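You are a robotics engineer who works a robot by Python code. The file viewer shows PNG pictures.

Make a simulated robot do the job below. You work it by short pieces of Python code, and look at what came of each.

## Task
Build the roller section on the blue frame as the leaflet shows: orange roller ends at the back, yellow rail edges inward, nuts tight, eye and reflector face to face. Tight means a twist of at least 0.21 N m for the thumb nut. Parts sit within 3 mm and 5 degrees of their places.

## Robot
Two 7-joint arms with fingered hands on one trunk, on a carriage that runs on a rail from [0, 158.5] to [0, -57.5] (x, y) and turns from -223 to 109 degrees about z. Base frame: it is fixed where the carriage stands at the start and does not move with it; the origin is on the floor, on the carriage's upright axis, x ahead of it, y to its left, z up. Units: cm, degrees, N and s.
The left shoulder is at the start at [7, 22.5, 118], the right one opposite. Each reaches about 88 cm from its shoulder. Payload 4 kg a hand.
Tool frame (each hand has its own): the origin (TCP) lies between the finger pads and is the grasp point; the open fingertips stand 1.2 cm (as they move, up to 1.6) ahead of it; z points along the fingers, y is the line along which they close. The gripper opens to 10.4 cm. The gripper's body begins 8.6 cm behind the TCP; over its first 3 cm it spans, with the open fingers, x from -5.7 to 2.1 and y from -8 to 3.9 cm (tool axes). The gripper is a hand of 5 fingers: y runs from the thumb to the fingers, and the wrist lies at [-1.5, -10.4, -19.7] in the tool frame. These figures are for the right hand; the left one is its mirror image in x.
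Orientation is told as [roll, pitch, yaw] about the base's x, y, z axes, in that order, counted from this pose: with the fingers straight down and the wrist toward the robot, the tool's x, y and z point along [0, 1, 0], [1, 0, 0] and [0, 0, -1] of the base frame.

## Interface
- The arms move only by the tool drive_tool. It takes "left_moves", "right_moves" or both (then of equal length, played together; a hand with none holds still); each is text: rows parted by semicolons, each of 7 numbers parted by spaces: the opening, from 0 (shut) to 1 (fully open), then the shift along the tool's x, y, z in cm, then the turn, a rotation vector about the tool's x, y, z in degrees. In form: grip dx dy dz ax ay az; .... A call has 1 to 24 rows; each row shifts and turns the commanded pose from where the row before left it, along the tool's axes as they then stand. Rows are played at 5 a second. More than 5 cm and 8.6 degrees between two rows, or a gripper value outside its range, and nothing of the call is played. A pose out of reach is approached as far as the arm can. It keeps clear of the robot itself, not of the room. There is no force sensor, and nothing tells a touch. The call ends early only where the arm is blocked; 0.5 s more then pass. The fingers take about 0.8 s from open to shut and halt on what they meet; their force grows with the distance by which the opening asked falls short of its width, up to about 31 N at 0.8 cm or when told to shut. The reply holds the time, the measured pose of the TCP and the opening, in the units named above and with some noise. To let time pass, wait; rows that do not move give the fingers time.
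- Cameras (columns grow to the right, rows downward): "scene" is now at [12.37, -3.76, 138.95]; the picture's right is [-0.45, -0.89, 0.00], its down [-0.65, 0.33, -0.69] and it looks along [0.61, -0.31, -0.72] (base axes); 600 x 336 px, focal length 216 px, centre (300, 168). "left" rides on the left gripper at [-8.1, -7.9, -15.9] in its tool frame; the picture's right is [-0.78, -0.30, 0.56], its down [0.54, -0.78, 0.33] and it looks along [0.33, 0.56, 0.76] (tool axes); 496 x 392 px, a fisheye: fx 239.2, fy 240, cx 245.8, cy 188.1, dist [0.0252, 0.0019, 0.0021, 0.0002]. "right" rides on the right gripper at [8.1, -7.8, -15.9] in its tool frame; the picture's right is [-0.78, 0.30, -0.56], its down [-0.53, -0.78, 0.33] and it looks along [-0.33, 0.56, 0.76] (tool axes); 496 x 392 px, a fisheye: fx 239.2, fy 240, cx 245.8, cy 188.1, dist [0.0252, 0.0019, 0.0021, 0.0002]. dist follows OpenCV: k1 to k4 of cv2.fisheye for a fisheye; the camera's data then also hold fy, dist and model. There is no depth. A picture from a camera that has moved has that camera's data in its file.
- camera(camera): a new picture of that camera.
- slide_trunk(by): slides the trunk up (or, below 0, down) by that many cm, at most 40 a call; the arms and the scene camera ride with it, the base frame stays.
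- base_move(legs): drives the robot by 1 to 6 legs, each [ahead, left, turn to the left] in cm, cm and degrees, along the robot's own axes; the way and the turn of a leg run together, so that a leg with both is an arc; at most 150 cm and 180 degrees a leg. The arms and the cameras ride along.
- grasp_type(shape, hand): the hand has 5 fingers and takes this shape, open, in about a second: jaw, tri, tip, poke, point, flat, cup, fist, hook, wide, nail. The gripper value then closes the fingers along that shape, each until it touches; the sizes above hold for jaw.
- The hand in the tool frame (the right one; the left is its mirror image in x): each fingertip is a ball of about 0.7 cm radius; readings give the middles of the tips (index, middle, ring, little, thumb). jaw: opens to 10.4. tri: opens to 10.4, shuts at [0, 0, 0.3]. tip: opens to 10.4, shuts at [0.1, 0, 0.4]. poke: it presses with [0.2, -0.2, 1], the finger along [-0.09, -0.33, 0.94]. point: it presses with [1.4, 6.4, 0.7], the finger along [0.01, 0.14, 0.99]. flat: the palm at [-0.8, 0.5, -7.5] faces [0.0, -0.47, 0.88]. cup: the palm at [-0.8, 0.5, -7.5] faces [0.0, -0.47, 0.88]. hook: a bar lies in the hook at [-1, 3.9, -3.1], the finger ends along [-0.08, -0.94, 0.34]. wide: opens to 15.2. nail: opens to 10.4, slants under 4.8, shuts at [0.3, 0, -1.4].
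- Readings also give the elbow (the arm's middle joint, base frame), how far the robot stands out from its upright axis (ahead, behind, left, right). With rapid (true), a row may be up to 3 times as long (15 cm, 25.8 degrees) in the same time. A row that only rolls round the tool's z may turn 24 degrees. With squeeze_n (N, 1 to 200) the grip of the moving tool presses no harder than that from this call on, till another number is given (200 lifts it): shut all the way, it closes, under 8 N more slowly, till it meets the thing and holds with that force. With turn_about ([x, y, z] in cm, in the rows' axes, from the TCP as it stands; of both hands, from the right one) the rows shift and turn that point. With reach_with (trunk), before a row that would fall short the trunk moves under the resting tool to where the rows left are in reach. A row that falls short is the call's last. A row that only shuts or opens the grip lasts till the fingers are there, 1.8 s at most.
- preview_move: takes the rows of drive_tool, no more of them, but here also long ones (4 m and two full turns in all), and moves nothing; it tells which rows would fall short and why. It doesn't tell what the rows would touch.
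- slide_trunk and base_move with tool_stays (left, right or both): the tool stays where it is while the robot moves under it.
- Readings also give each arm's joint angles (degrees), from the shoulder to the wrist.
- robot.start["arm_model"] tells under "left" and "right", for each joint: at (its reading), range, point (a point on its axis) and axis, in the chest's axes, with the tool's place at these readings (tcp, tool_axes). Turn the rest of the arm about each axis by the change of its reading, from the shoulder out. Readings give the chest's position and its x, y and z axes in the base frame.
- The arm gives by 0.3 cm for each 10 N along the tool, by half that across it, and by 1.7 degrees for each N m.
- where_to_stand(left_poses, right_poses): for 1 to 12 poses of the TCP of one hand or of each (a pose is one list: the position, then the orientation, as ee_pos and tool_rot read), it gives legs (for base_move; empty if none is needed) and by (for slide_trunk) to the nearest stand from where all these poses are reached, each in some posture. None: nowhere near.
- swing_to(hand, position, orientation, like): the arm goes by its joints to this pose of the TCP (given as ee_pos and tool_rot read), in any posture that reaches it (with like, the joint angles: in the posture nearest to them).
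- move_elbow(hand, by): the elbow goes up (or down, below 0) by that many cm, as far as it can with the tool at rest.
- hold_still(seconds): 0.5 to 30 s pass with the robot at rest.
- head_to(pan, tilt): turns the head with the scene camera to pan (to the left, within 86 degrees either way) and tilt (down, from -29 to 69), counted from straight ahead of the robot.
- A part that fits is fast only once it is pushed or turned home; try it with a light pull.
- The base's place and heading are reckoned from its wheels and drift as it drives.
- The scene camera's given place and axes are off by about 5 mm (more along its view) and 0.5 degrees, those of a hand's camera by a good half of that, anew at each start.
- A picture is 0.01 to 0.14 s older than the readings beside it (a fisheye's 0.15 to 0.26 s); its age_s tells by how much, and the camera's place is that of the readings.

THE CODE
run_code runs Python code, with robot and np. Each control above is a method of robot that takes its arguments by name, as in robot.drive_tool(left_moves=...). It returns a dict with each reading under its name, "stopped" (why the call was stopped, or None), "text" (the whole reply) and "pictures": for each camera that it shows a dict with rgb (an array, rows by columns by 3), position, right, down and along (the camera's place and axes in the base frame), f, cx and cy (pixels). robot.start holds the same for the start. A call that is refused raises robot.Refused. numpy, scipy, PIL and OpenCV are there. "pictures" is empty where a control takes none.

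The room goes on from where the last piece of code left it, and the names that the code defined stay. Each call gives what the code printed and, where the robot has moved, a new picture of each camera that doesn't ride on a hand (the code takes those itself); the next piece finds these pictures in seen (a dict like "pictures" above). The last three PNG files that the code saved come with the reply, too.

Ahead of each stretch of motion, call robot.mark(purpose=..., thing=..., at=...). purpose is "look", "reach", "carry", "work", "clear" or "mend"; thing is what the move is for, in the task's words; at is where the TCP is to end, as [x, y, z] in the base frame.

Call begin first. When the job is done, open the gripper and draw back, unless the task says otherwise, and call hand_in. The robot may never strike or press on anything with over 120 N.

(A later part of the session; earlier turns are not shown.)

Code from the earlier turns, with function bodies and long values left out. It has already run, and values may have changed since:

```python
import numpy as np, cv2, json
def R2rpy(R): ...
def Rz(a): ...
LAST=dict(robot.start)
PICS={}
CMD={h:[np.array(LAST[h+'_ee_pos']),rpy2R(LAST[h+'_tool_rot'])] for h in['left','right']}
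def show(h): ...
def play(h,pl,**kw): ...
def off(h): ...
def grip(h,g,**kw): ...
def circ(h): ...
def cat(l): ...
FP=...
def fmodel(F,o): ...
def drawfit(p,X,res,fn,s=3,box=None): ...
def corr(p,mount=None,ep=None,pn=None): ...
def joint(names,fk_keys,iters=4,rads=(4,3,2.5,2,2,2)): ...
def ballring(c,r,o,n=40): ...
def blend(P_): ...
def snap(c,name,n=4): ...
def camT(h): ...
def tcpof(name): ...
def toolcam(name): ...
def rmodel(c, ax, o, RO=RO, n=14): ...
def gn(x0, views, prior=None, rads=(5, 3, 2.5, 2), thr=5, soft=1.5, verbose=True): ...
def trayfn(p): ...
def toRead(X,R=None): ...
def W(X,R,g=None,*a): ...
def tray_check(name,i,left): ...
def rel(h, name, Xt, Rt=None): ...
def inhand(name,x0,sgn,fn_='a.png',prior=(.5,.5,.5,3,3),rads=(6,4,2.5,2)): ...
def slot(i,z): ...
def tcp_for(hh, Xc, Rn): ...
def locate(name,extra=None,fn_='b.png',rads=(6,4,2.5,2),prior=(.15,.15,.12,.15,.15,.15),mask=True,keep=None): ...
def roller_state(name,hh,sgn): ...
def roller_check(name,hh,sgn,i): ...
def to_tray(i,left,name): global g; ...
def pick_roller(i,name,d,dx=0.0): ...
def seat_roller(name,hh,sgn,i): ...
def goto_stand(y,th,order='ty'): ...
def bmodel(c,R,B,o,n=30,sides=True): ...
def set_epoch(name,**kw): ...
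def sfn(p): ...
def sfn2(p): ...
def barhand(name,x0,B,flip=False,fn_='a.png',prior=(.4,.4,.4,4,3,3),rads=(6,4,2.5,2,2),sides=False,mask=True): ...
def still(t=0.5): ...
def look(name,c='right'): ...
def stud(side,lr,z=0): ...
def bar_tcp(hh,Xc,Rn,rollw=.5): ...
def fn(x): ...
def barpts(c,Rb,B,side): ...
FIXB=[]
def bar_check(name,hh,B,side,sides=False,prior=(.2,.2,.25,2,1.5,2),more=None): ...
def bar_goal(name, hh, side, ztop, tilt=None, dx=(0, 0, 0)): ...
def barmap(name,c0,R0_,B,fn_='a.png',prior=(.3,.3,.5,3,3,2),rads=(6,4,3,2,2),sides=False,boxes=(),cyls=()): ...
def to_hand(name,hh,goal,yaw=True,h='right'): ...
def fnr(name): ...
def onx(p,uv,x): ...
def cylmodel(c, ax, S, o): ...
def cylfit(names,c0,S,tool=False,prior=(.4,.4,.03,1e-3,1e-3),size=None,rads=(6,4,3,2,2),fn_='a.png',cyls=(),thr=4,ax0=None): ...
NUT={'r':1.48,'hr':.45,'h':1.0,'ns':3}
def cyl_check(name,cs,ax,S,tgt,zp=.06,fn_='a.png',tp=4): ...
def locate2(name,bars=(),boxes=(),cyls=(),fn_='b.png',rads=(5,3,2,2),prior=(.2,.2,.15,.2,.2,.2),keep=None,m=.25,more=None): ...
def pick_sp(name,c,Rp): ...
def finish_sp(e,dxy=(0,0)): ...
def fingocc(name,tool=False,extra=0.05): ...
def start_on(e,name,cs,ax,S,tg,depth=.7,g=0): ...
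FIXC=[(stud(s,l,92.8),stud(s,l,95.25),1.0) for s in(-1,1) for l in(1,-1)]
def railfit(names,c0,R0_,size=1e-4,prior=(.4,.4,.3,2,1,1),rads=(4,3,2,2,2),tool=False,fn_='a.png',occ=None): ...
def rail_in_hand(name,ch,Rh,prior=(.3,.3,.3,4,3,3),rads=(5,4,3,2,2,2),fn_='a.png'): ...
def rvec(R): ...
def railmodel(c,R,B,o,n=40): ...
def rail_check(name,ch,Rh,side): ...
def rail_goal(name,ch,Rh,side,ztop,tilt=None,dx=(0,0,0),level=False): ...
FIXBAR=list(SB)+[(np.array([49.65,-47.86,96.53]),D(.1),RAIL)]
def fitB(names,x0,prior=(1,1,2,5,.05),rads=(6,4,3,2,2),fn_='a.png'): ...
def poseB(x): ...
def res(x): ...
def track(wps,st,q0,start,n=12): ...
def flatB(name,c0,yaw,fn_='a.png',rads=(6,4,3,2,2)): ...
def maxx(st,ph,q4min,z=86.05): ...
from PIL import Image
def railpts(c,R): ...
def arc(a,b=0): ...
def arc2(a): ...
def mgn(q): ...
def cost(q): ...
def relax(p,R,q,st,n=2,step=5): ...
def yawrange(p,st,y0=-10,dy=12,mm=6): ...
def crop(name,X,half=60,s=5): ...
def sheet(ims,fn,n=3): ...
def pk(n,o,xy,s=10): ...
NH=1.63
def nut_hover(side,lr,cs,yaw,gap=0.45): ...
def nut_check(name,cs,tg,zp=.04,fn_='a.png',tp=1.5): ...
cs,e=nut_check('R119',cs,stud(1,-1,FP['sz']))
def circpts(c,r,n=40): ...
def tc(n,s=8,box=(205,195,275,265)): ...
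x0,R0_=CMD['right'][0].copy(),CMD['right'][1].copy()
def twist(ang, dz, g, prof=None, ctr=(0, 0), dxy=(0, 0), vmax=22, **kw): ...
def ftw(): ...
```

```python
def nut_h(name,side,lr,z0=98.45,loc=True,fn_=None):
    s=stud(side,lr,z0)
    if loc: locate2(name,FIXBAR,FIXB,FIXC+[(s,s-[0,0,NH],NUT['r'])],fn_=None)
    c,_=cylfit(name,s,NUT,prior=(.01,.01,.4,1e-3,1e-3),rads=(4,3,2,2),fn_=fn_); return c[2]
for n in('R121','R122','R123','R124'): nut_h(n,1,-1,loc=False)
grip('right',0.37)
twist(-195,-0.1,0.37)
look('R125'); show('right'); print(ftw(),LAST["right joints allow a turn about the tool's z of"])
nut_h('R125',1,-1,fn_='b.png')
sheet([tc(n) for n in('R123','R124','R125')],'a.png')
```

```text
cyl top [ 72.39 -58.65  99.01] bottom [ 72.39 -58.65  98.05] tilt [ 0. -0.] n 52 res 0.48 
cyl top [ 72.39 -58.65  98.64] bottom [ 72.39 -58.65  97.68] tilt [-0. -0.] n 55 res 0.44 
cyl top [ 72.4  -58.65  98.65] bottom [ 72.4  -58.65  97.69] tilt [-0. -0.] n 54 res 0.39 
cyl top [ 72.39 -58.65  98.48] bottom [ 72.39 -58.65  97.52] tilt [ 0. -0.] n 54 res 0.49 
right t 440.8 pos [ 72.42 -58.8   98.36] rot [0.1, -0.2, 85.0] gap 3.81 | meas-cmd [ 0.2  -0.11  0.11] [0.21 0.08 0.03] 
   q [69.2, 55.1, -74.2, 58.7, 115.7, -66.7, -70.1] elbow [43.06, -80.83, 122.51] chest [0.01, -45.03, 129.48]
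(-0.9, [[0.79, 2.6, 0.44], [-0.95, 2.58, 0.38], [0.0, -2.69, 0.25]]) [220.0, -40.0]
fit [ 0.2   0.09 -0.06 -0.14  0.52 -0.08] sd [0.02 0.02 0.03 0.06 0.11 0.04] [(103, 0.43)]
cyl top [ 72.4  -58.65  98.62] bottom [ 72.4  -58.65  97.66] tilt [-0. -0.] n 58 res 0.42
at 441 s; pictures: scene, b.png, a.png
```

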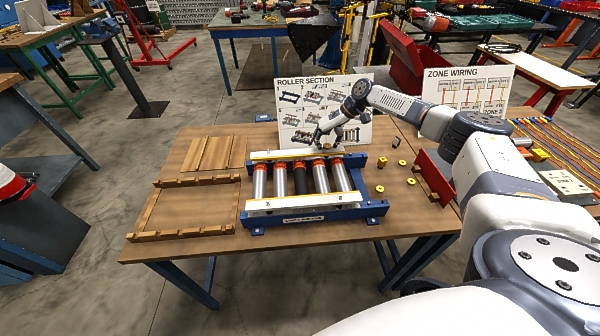

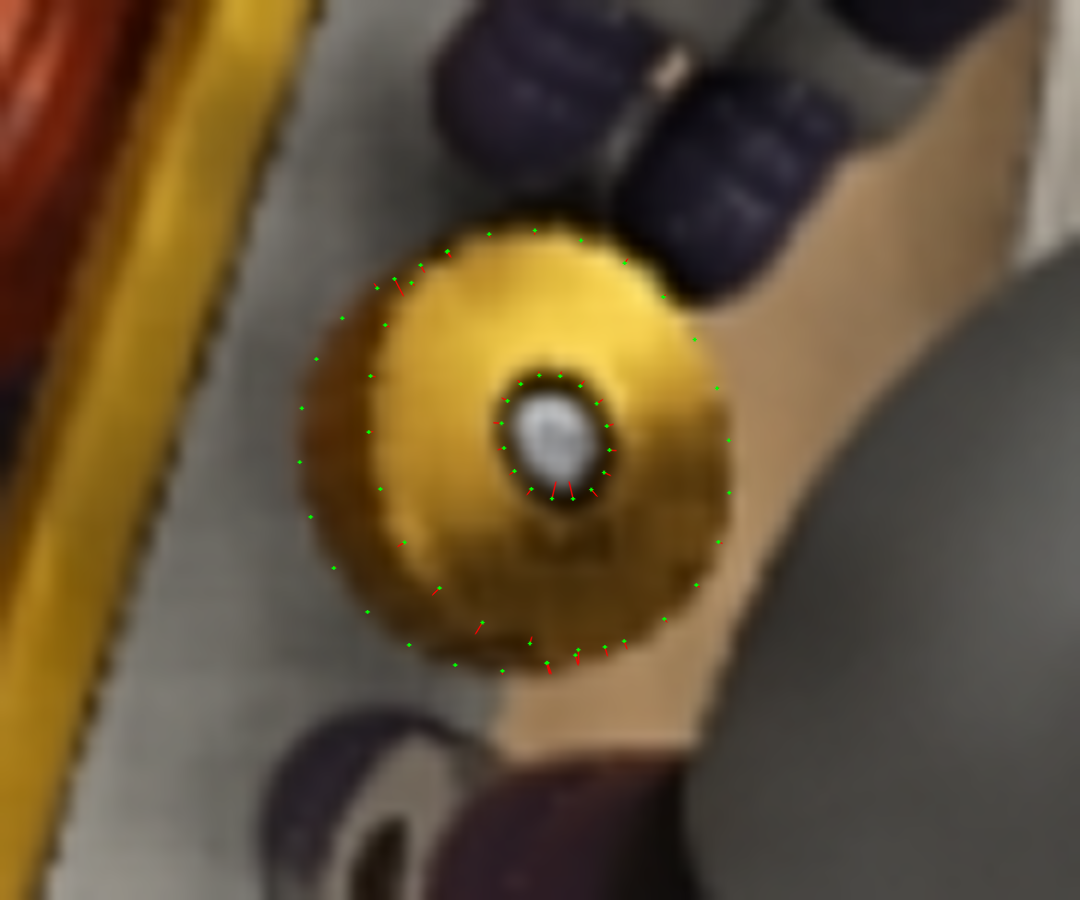

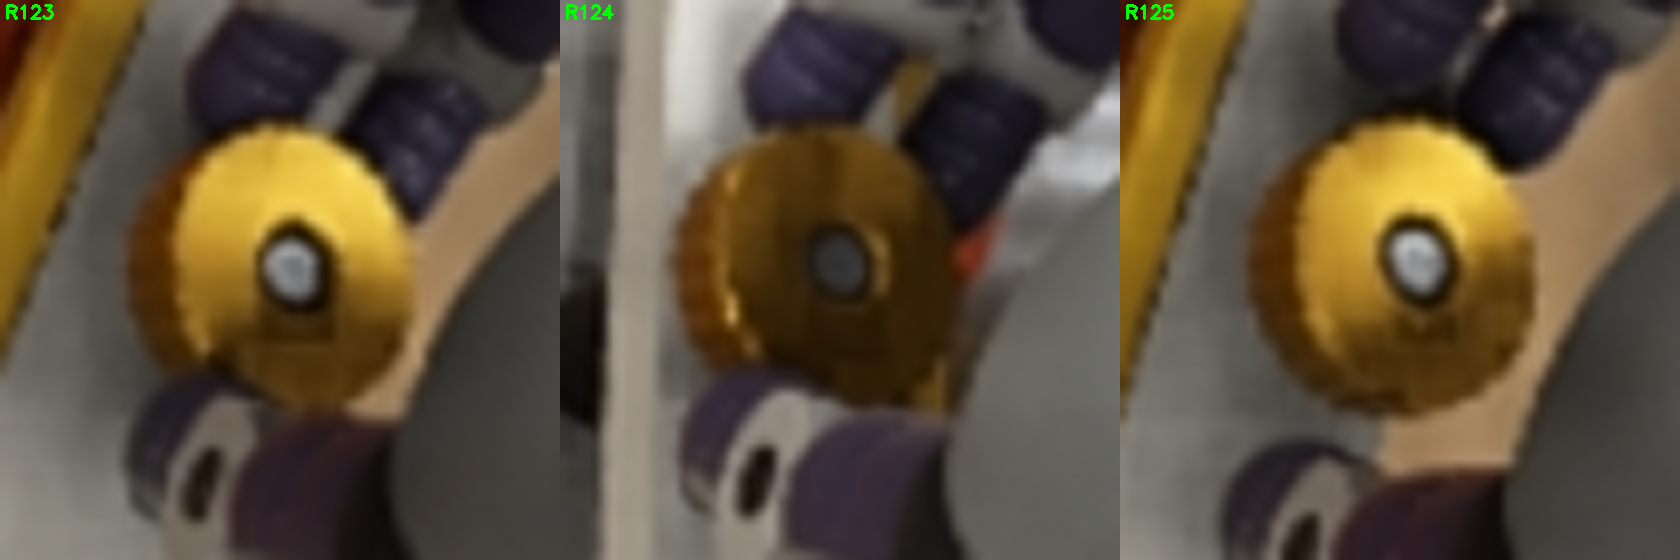

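```python
PI=[125]
def nx(): PI[0]+=1; return 'R%d'%PI[0]
def stroke(ang,sq,dz=0.08):
    grip('right',0,squeeze_n=sq); a=ftw()
    twist(ang,dz,0); n=nx(); snap('right',n); print(n,'start',a[0],'end',ftw(),'gap',LAST['right_finger_gap'],'off',off('right').round(2),'yaw',LAST['right_tool_rot'][2],'cmd',R2rpy(CMD['right'][1])[2].round(1)); return n
def rewind(ang,dz=0.0,dxy=(0,0)):
    grip('right',0.37); twist(-ang,dz,0.37,dxy=dxy); n=nx(); look(n); return n
n1_=stroke(185,20)
n2_=rewind(190,-0.05); show('right')
nut_h(n1_,1,-1); nut_h(n2_,1,-1)
sheet([tc(n) for n in('R125',n1_,n2_)],'a.png')
```

```text
R126 start 1.5 end (-0.7, [[0.93, 1.79, 0.34], [-0.88, 1.75, 0.42], [0.07, -1.91, 0.24]]) gap 2.09 off [0.1  0.02 0.08] yaw -99.9 cmd -100.0
right t 449.6 pos [ 72.36 -58.82  98.33] rot [0.1, -0.2, 90.0] gap 3.8 | meas-cmd [ 0.14 -0.13  0.11] [0.2  0.1  0.03] 
   q [70.1, 53.6, -74.6, 55.7, 117.0, -70.4, -75.7] elbow [44.04, -80.09, 122.33] chest [-0.09, -44.98, 129.12]
fit [-0.05  0.16 -0.02  0.13 -0.05 -0.08] sd [0.02 0.08 0.06 0.14 0.13 0.09] [(53, 0.8)]
cyl top [ 72.37 -58.62  98.52] bottom [ 72.37 -58.62  97.56] tilt [-0.  0.] n 54 res 0.53 
fit [ 0.17  0.08 -0.1  -0.02  0.41 -0.03] sd [0.02 0.01 0.03 0.06 0.1  0.03] [(114, 0.44)]
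cyl top [ 72.4  -58.65  98.5 ] bottom [ 72.4  -58.65  97.54] tilt [-0. -0.] n 58 res 0.42
at 450 s; pictures: scene, a.png
```

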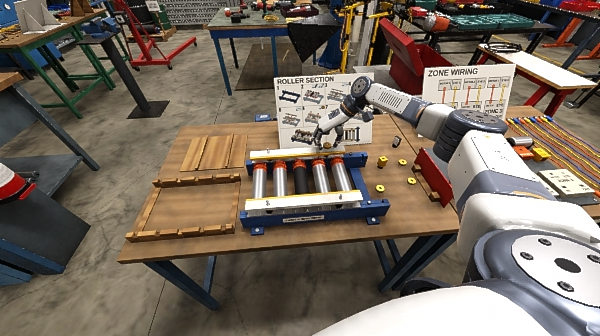

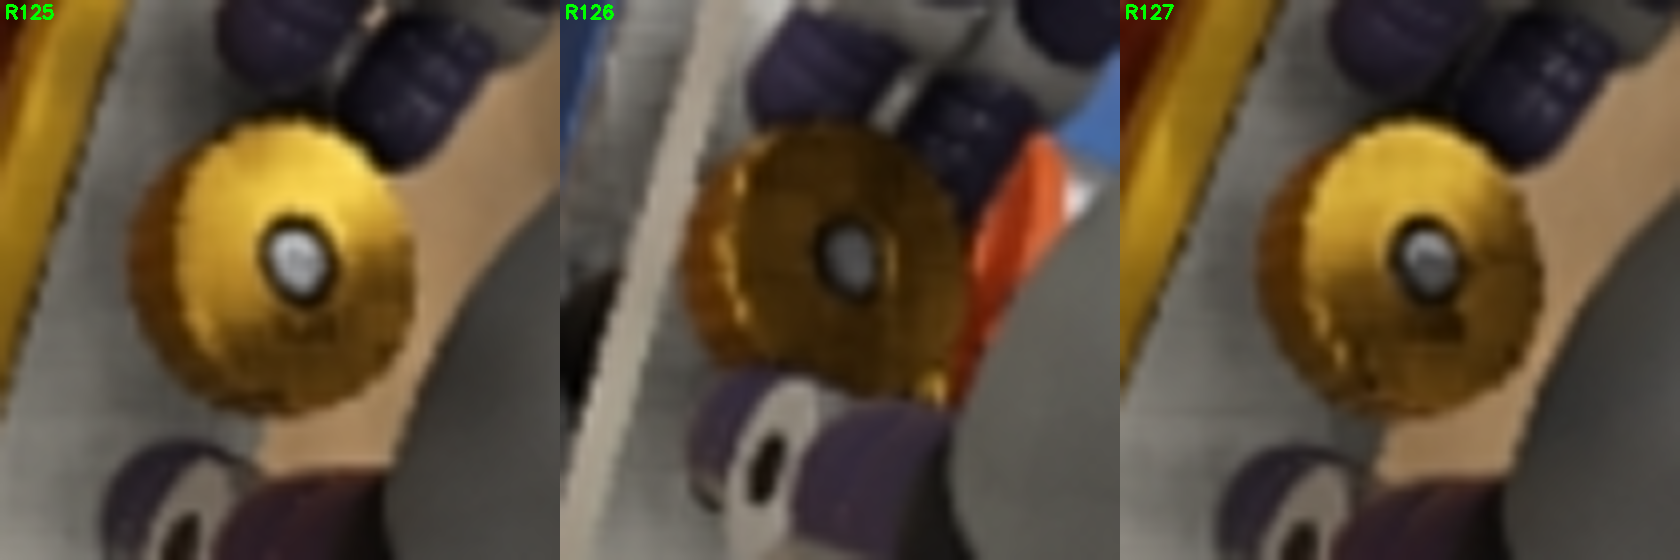

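```python
names=[]
for i in range(2):
    a=stroke(190,20,0.03); tw=ftw()[0]; names.append(a)
    if abs(tw)>5: break
    b=rewind(190,-0.02); nut_h(b,1,-1); names.append(b)
show('right')
sheet([tc(n,6) for n in names],'a.png',4)
```

```text
R128 start -0.5 end (0.4, [[1.02, 1.62, 0.37], [-0.83, 1.7, 0.39], [0.07, -2.04, 0.26]]) gap 1.99 off [0.37 0.   0.14] yaw -100.0 cmd -100.0
fit [ 0.23  0.07 -0.08  0.01  0.44  0.01] sd [0.02 0.01 0.03 0.06 0.1  0.03] [(114, 0.47)]
cyl top [ 72.4  -58.66  98.42] bottom [ 72.4  -58.66  97.46] tilt [-0. -0.] n 58 res 0.45 
R130 start -0.5 end (-0.7, [[0.85, 1.61, 0.44], [-0.96, 1.69, 0.35], [-0.01, -2.05, 0.34]]) gap 1.81 off [ 0.34 -0.02 -0.03] yaw -100.2 cmd -100.0
fit [ 0.12  0.08 -0.07  0.09  0.41  0.01] sd [0.02 0.02 0.03 0.06 0.1  0.03] [(113, 0.44)]
cyl top [ 72.4  -58.65  98.35] bottom [ 72.4  -58.65  97.39] tilt [-0.  0.] n 57 res 0.48 
right t 467.9 pos [ 72.47 -58.69  98.33] rot [0.0, -0.2, 90.3] gap 3.8 | meas-cmd [0.25 0.   0.13] [0.2  0.   0.33] 
   q [69.9, 53.3, -74.0, 55.5, 116.6, -70.7, -75.8] elbow [43.87, -79.72, 122.23] chest [-0.03, -44.95, 129.17]
at 468 s; pictures: scene, a.png
```

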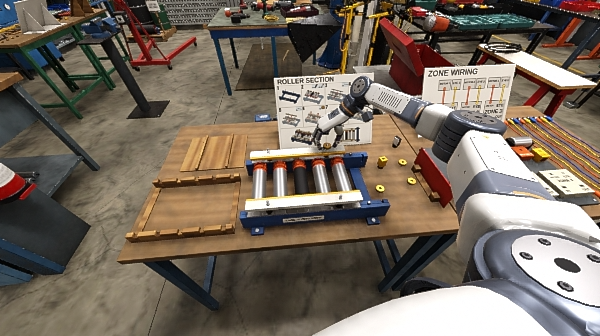

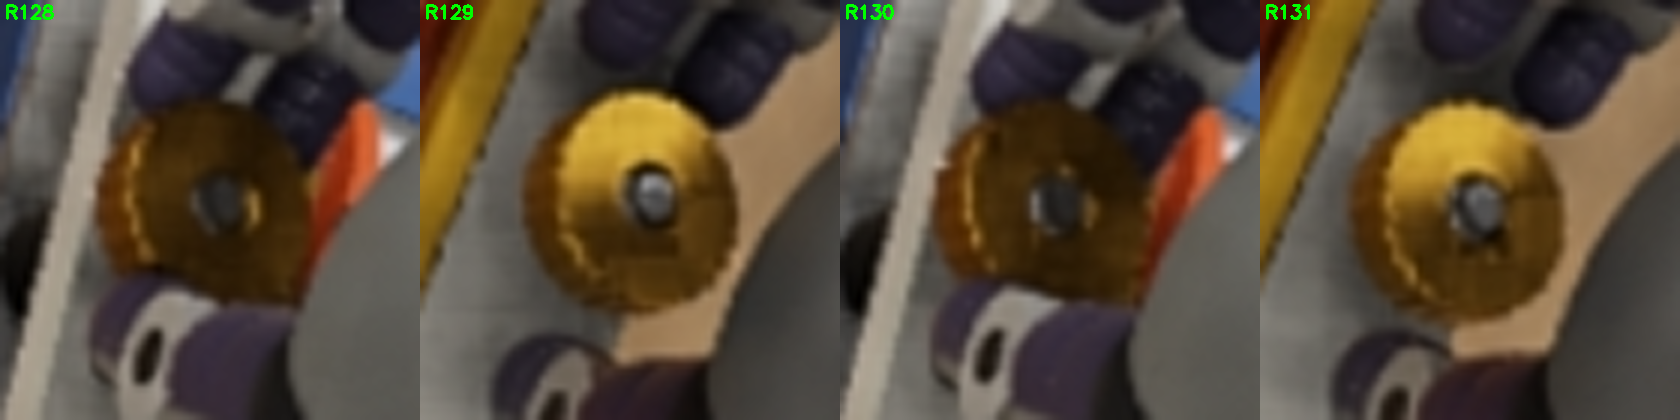

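```python
a=stroke(190,20,0.05); show('right')
sheet([tc(n,8) for n in ('R128','R130',a)],'a.png',3)
```

```text
R132 start -0.2 end (-1.8, [[1.01, 1.43, 0.38], [-0.86, 1.74, 0.28], [0.19, -2.01, 0.32]]) gap 1.94 off [ 0.19 -0.08  0.07] yaw -100.4 cmd -100.0
right t 472.3 pos [ 72.41 -58.77  98.22] rot [0.3, -0.3, -100.4] gap 1.94 | meas-cmd [ 0.19 -0.08  0.07] [-0.35 -0.24 -0.37] 
   q [73.2, 32.3, -75.3, 53.7, 51.0, -114.9, 137.9] elbow [47.83, -68.17, 120.77] chest [-0.01, -45.12, 128.81]
at 472 s; pictures: scene, a.png
```

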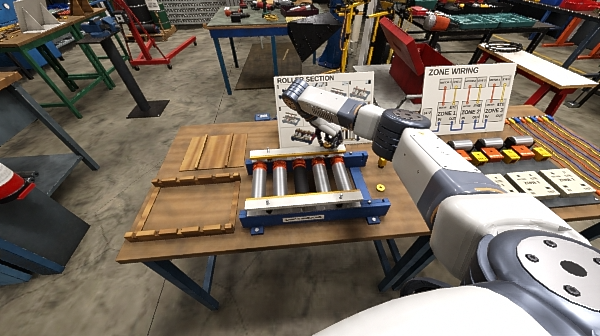

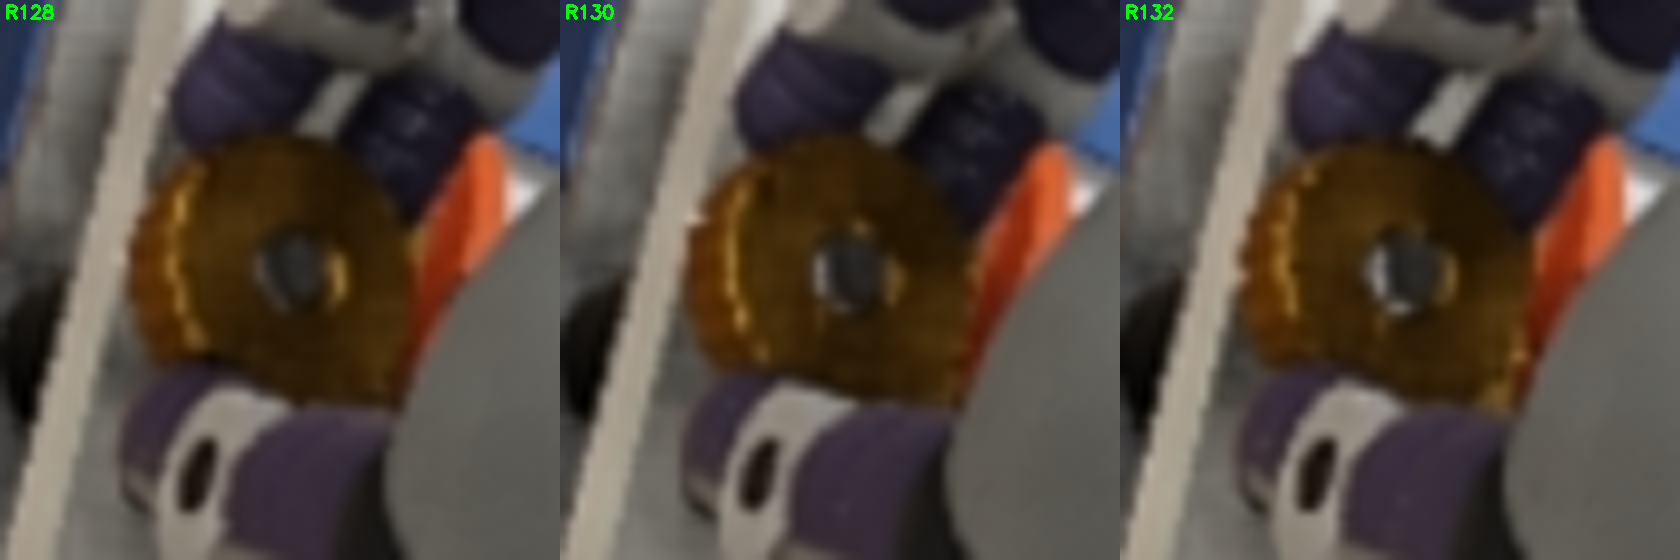

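```python
b=rewind(190,0.0); nut_h(b,1,-1)
a2=stroke(190,20,0.03); show('right')
sheet([tc(n,8) for n in (b,a,a2)],'a.png',3)
```

```text
fit [ 0.22  0.11 -0.07  0.01  0.51 -0.03] sd [0.02 0.01 0.03 0.06 0.1  0.03] [(115, 0.43)]
cyl top [ 72.41 -58.66  98.31] bottom [ 72.41 -58.66  97.35] tilt [-0. -0.] n 58 res 0.5 
R134 start -1.5 end (-3.4, [[0.9, 1.64, 0.43], [-0.88, 1.73, 0.37], [0.22, -1.89, 0.26]]) gap 2.06 off [ 0.11 -0.03 -0.06] yaw -100.4 cmd -100.0
right t 481.6 pos [ 72.33 -58.72  98.06] rot [0.3, 0.1, -100.4] gap 2.06 | meas-cmd [ 0.11 -0.03 -0.06] [ 0.05 -0.31 -0.37] 
   q [73.2, 32.5, -75.6, 53.8, 51.6, -114.3, 138.1] elbow [47.63, -68.02, 120.59] chest [0.14, -45.05, 128.92]
at 482 s; pictures: scene, a.png
```

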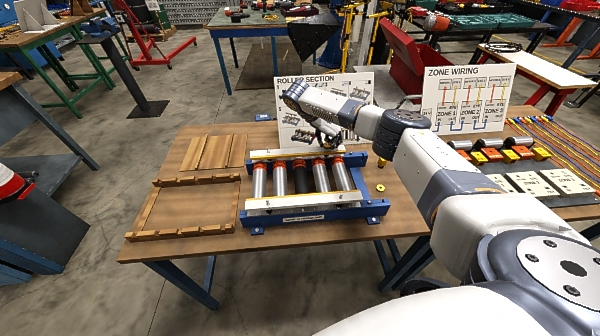

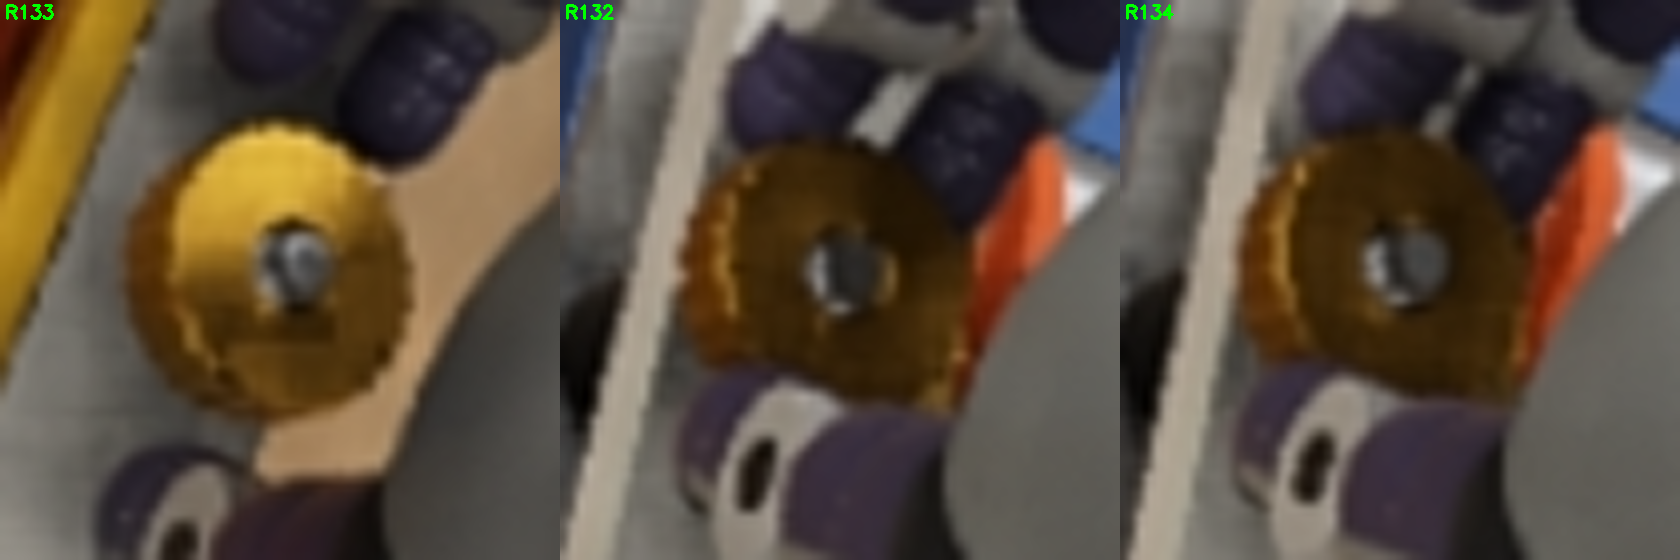

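```python
b2=rewind(190,0.0); nut_h(b2,1,-1)
a3=stroke(190,20,0.02); show('right')
sheet([tc(n,8) for n in (b,b2,a2,a3)],'a.png',2)
```

```text
fit [ 0.2   0.13 -0.02  0.05  0.41 -0.01] sd [0.02 0.01 0.03 0.06 0.1  0.03] [(110, 0.5)]
cyl top [ 72.4  -58.65  98.26] bottom [ 72.4  -58.65  97.3 ] tilt [-0. -0.] n 58 res 0.46 
R136 start -2.7 end (-0.5, [[0.88, 1.7, 0.38], [-0.9, 1.81, 0.33], [0.02, -1.85, 0.39]]) gap 2.07 off [ 0.29  0.27 -0.08] yaw -100.1 cmd -100.0
right t 491.0 pos [ 72.51 -58.42  98.02] rot [0.1, -0.1, -100.1] gap 2.07 | meas-cmd [ 0.29  0.27 -0.08] [-0.12 -0.08 -0.07] 
   q [73.0, 32.3, -75.1, 53.6, 50.9, -114.5, 137.6] elbow [47.59, -67.88, 120.81] chest [0.16, -45.01, 128.88]
at 491 s; pictures: scene, a.png
```

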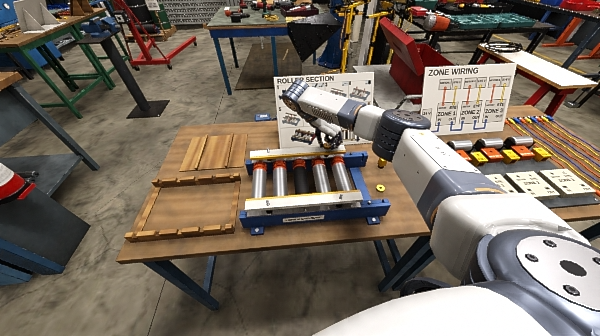

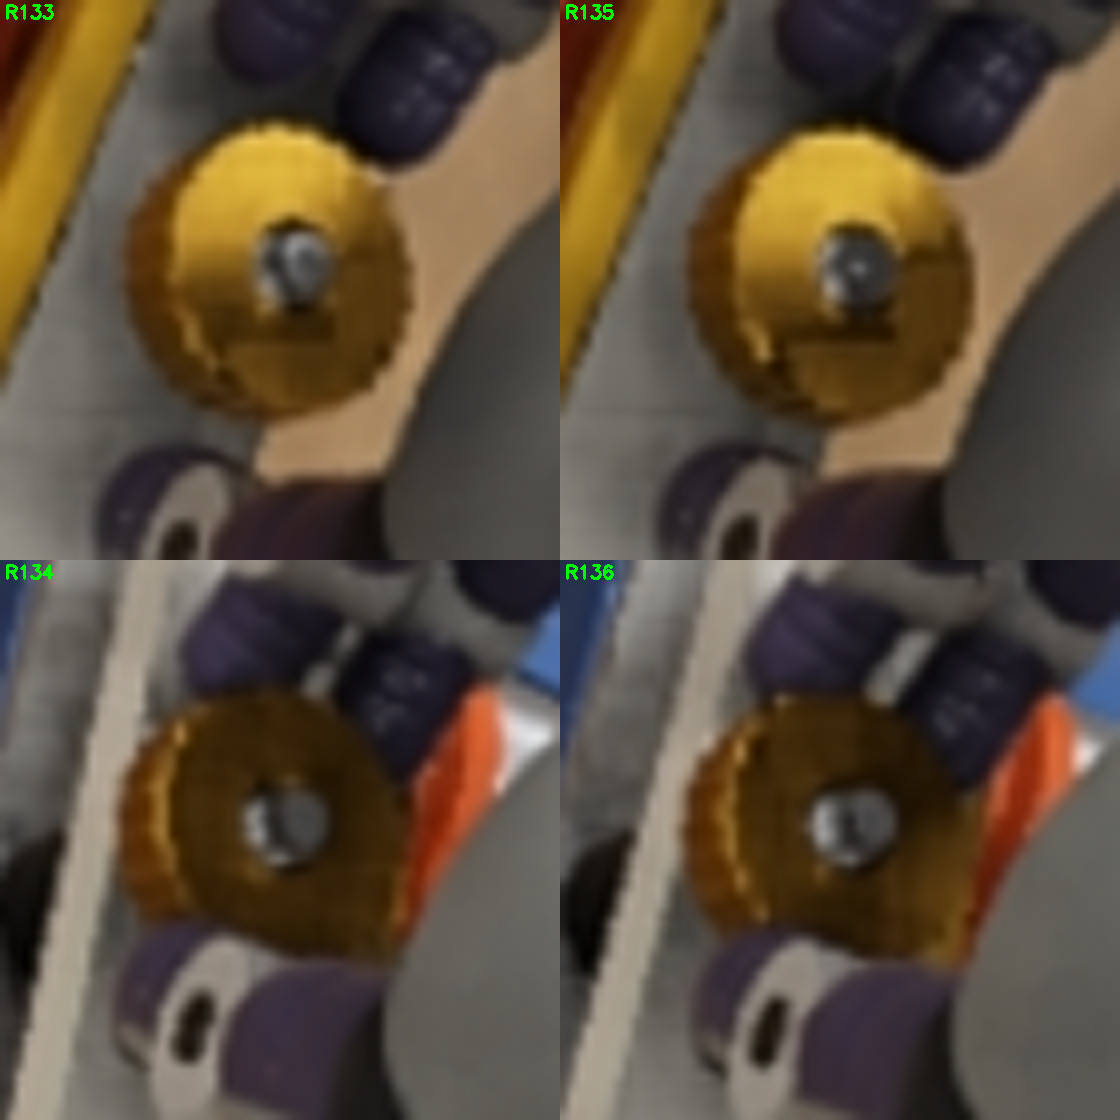

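```python
b3=rewind(190,0.0); nut_h(b3,1,-1)
grip('right',0,squeeze_n=20); k0=nx(); look(k0); print(ftw())
twist(45,0.0,0); k1=nx(); look(k1); print(ftw()); show('right')
sheet([tc(n,8) for n in (b2,b3,k0,k1)],'a.png',2)
```

```text
fit [ 0.24  0.12 -0.06 -0.04  0.45 -0.01] sd [0.02 0.02 0.03 0.06 0.1  0.03] [(111, 0.47)]
cyl top [ 72.39 -58.65  98.2 ] bottom [ 72.39 -58.65  97.24] tilt [-0. -0.] n 57 res 0.38 
(-1.0, [[0.98, 1.66, 0.46], [-1.05, 1.92, 0.32], [0.03, -1.88, 0.31]])
(-0.6, [[0.96, 1.55, 0.43], [-0.92, 1.89, 0.45], [0.06, -1.89, 0.27]])
right t 501.3 pos [ 72.31 -58.6   98.11] rot [-0.1, -0.2, 45.1] gap 2.11 | meas-cmd [0.09 0.09 0.01] [ 0.07 -0.21  0.13] 
   q [72.6, 65.1, -84.9, 82.3, 89.3, -41.5, -8.5] elbow [40.29, -85.21, 124.44] chest [0.1, -44.99, 129.12]
at 501 s; pictures: scene, a.png
```

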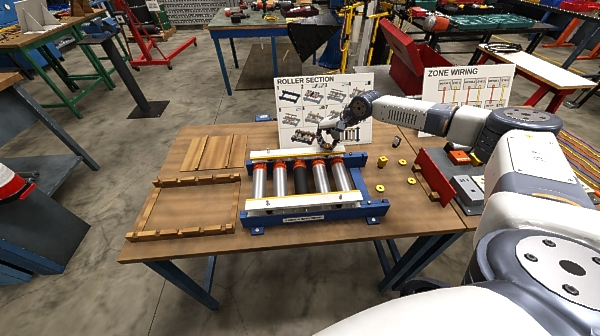

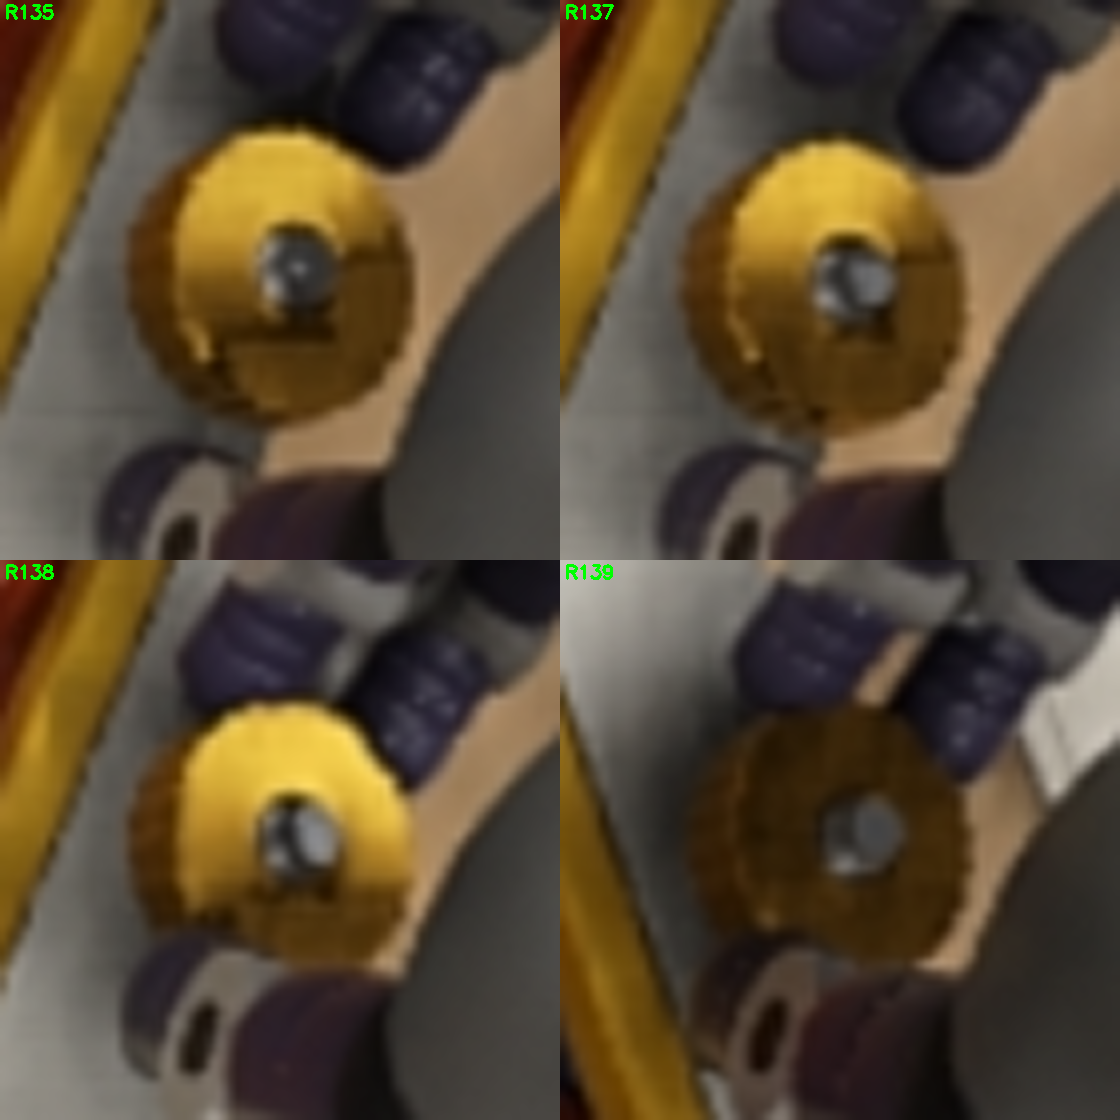

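```python
twist(145,0.02,0); k2=nx(); snap('right',k2); print(ftw()); show('right')
sheet([tc(n,8) for n in (a2,a3,k2)],'a.png',3)
```

```text
(3.4, [[1.06, 1.7, 0.39], [-0.96, 1.76, 0.25], [-0.17, -1.92, 0.3]])
right t 503.6 pos [ 72.3  -58.61  98.2 ] rot [0.2, -0.3, -99.9] gap 2.04 | meas-cmd [0.08 0.08 0.12] [-0.33 -0.15  0.13] 
   q [72.7, 32.3, -74.6, 53.9, 50.3, -114.8, 137.4] elbow [47.54, -68.01, 120.81] chest [0.21, -45.02, 129.08]
at 504 s; pictures: scene, a.png
```

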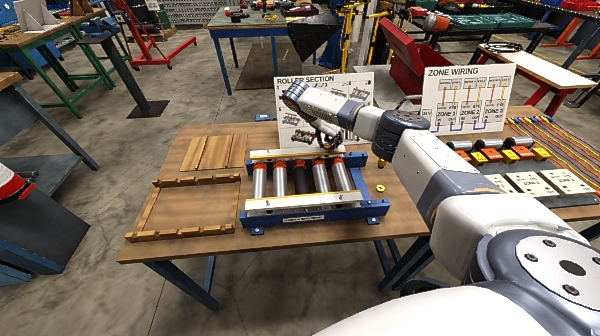

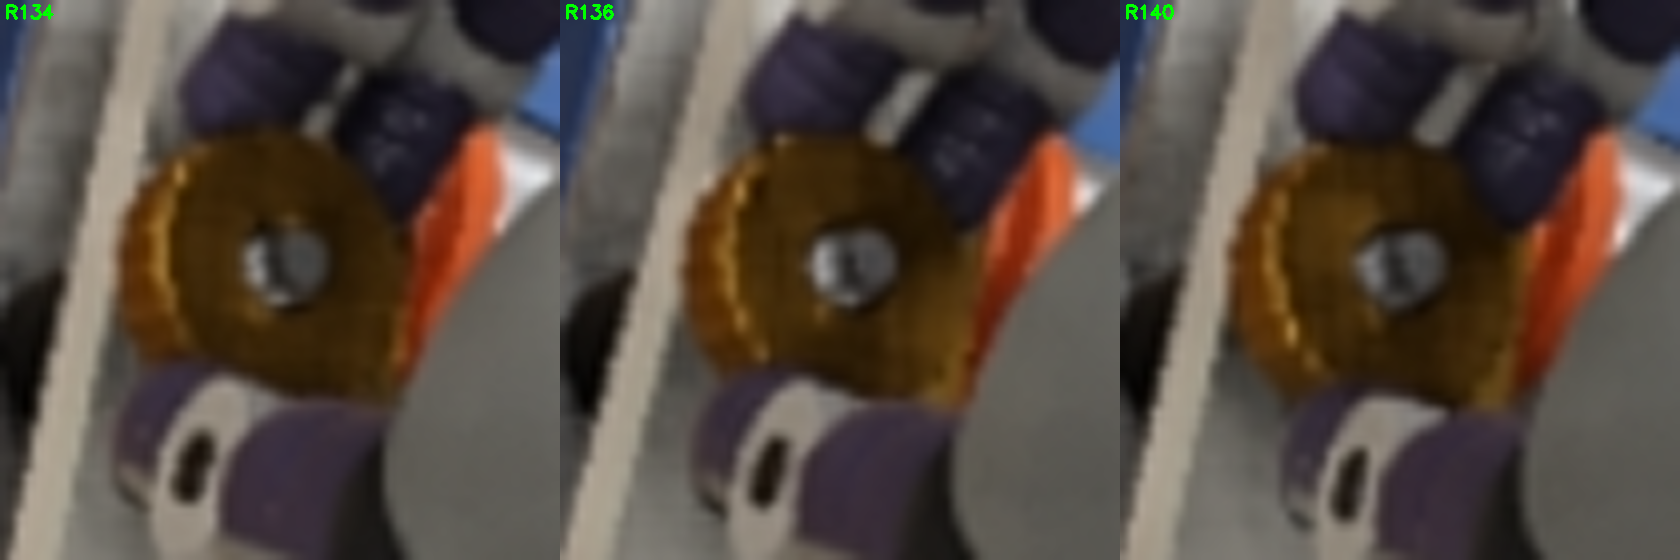

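```python
b4=rewind(100,0.05); nut_h(b4,1,-1)
grip('right',0,squeeze_n=30); k0=nx(); look(k0); print(ftw(),LAST['right_tool_rot'],LAST['right_finger_gap'])
ks=[k0]
for a_ in (30,30):
    twist(a_,0.0,0); k=nx(); look(k); ks.append(k); print(ftw(),LAST['right_tool_rot'],R2rpy(CMD['right'][1])[2].round(1),LAST['right_finger_gap'])
sheet([tc(n,8) for n in [b4]+ks],'a.png',2)
```

```text
fit [ 0.15  0.12 -0.11 -0.55  0.21  0.09] sd [0.02 0.06 0.03 0.15 0.14 0.07] [(54, 0.25)]
cyl top [ 72.4  -58.63  98.41] bottom [ 72.4  -58.63  97.45] tilt [ 0. -0.] n 46 res 0.6 
(-0.5, [[1.03, 1.69, 0.46], [-1.07, 1.65, 0.33], [0.01, -1.81, 0.38]]) [-0.2, 0.2, -0.3] 1.82
(7.7, [[0.71, 1.8, 0.48], [-0.73, 1.88, 0.39], [-0.5, -1.78, 0.23]]) [0.4, -0.1, -29.5] -30.0 1.76
(36.3, [[1.08, 1.7, 0.41], [-0.89, 0.29, -0.25], [-0.95, -0.43, -0.2]]) [-0.7, -0.2, -60.5] -60.0 1.36
at 514 s; pictures: scene, a.png
```

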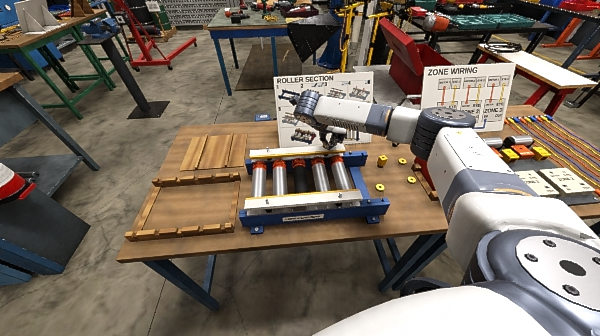

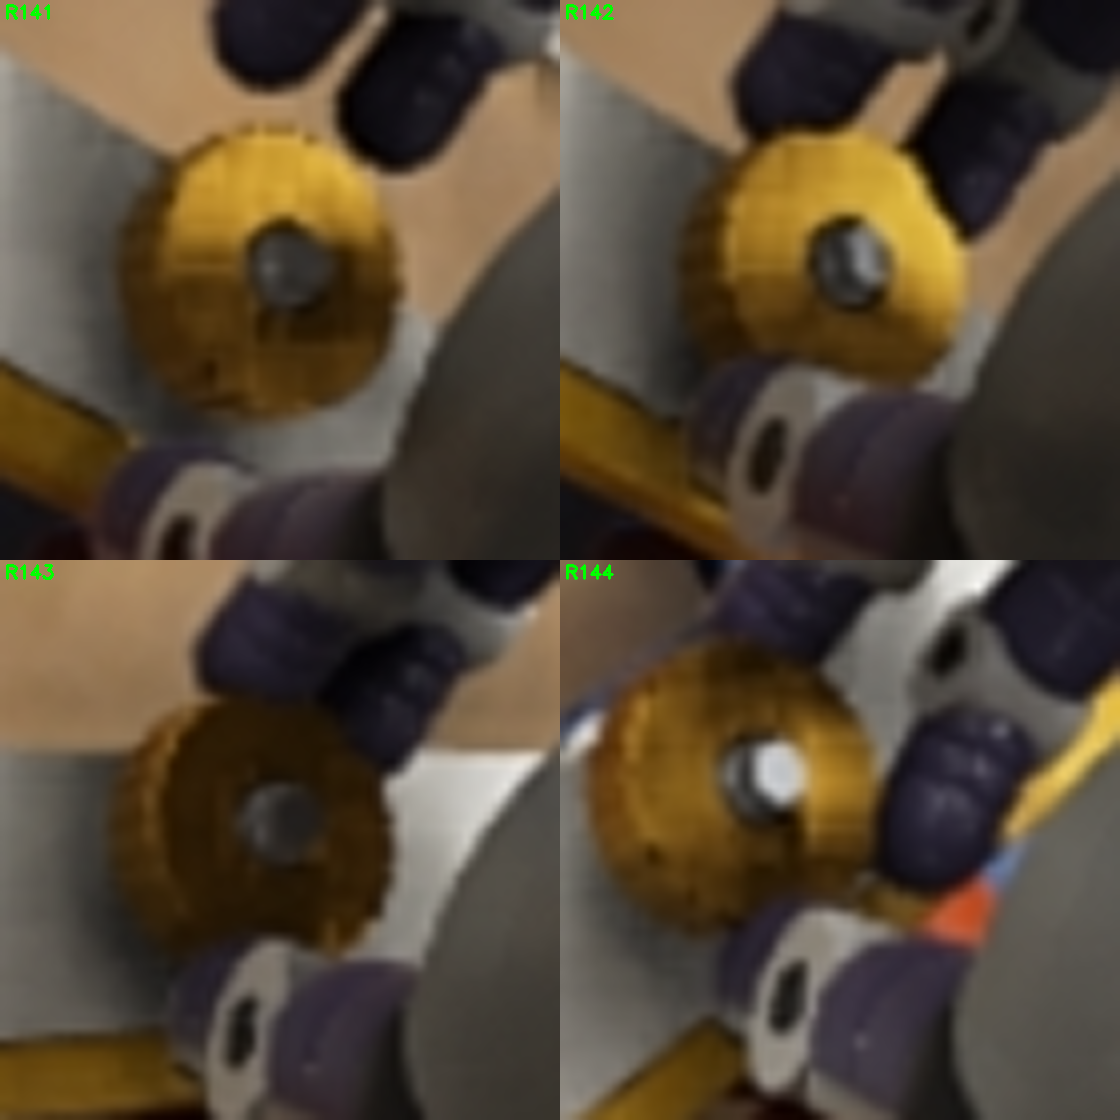

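```python
show('right')
robot.mark(purpose='clear',thing='thumb nut',at=[72.3,-58.7,102])
grip('right',0.40); k=nx(); look(k); show('right'); print(ftw())
nut_h(k,1,-1,98.15,fn_='b.png')
Image.fromarray(PICS[k]['rgb']).resize((992,784),Image.LANCZOS).save('a.png')
```

```text
right t 513.7 pos [ 71.67 -59.4   98.05] rot [-0.7, -0.2, -60.5] gap 1.36 | meas-cmd [-0.55 -0.71  0.02] [-0.52  0.51 -0.47] 
   q [72.8, 45.8, -81.6, 79.2, 45.7, -100.6, 114.0] elbow [45.89, -75.64, 121.4] chest [-0.29, -45.1, 128.56]
right t 516.1 pos [ 72.43 -58.77  98.17] rot [-0.1, 0.1, -59.9] gap 4.31 | meas-cmd [ 0.21 -0.08  0.14] [0.04 0.14 0.13] 
   q [73.1, 45.3, -81.4, 78.6, 45.6, -99.9, 113.6] elbow [45.8, -75.32, 121.4] chest [0.06, -45.07, 128.56]
(0.4, [[0.9, 2.81, 0.42], [-0.94, 2.78, 0.36], [-0.06, -2.85, 0.36]])
fit [ 0.04 -0.   -0.05 -0.11  0.01 -0.2 ] sd [0.02 0.07 0.05 0.14 0.12 0.1 ] [(45, 0.38)]
cyl top [ 72.39 -58.64  98.13] bottom [ 72.39 -58.64  97.17] tilt [0. 0.] n 58 res 0.29
at 516 s; pictures: scene, b.png, a.png
```

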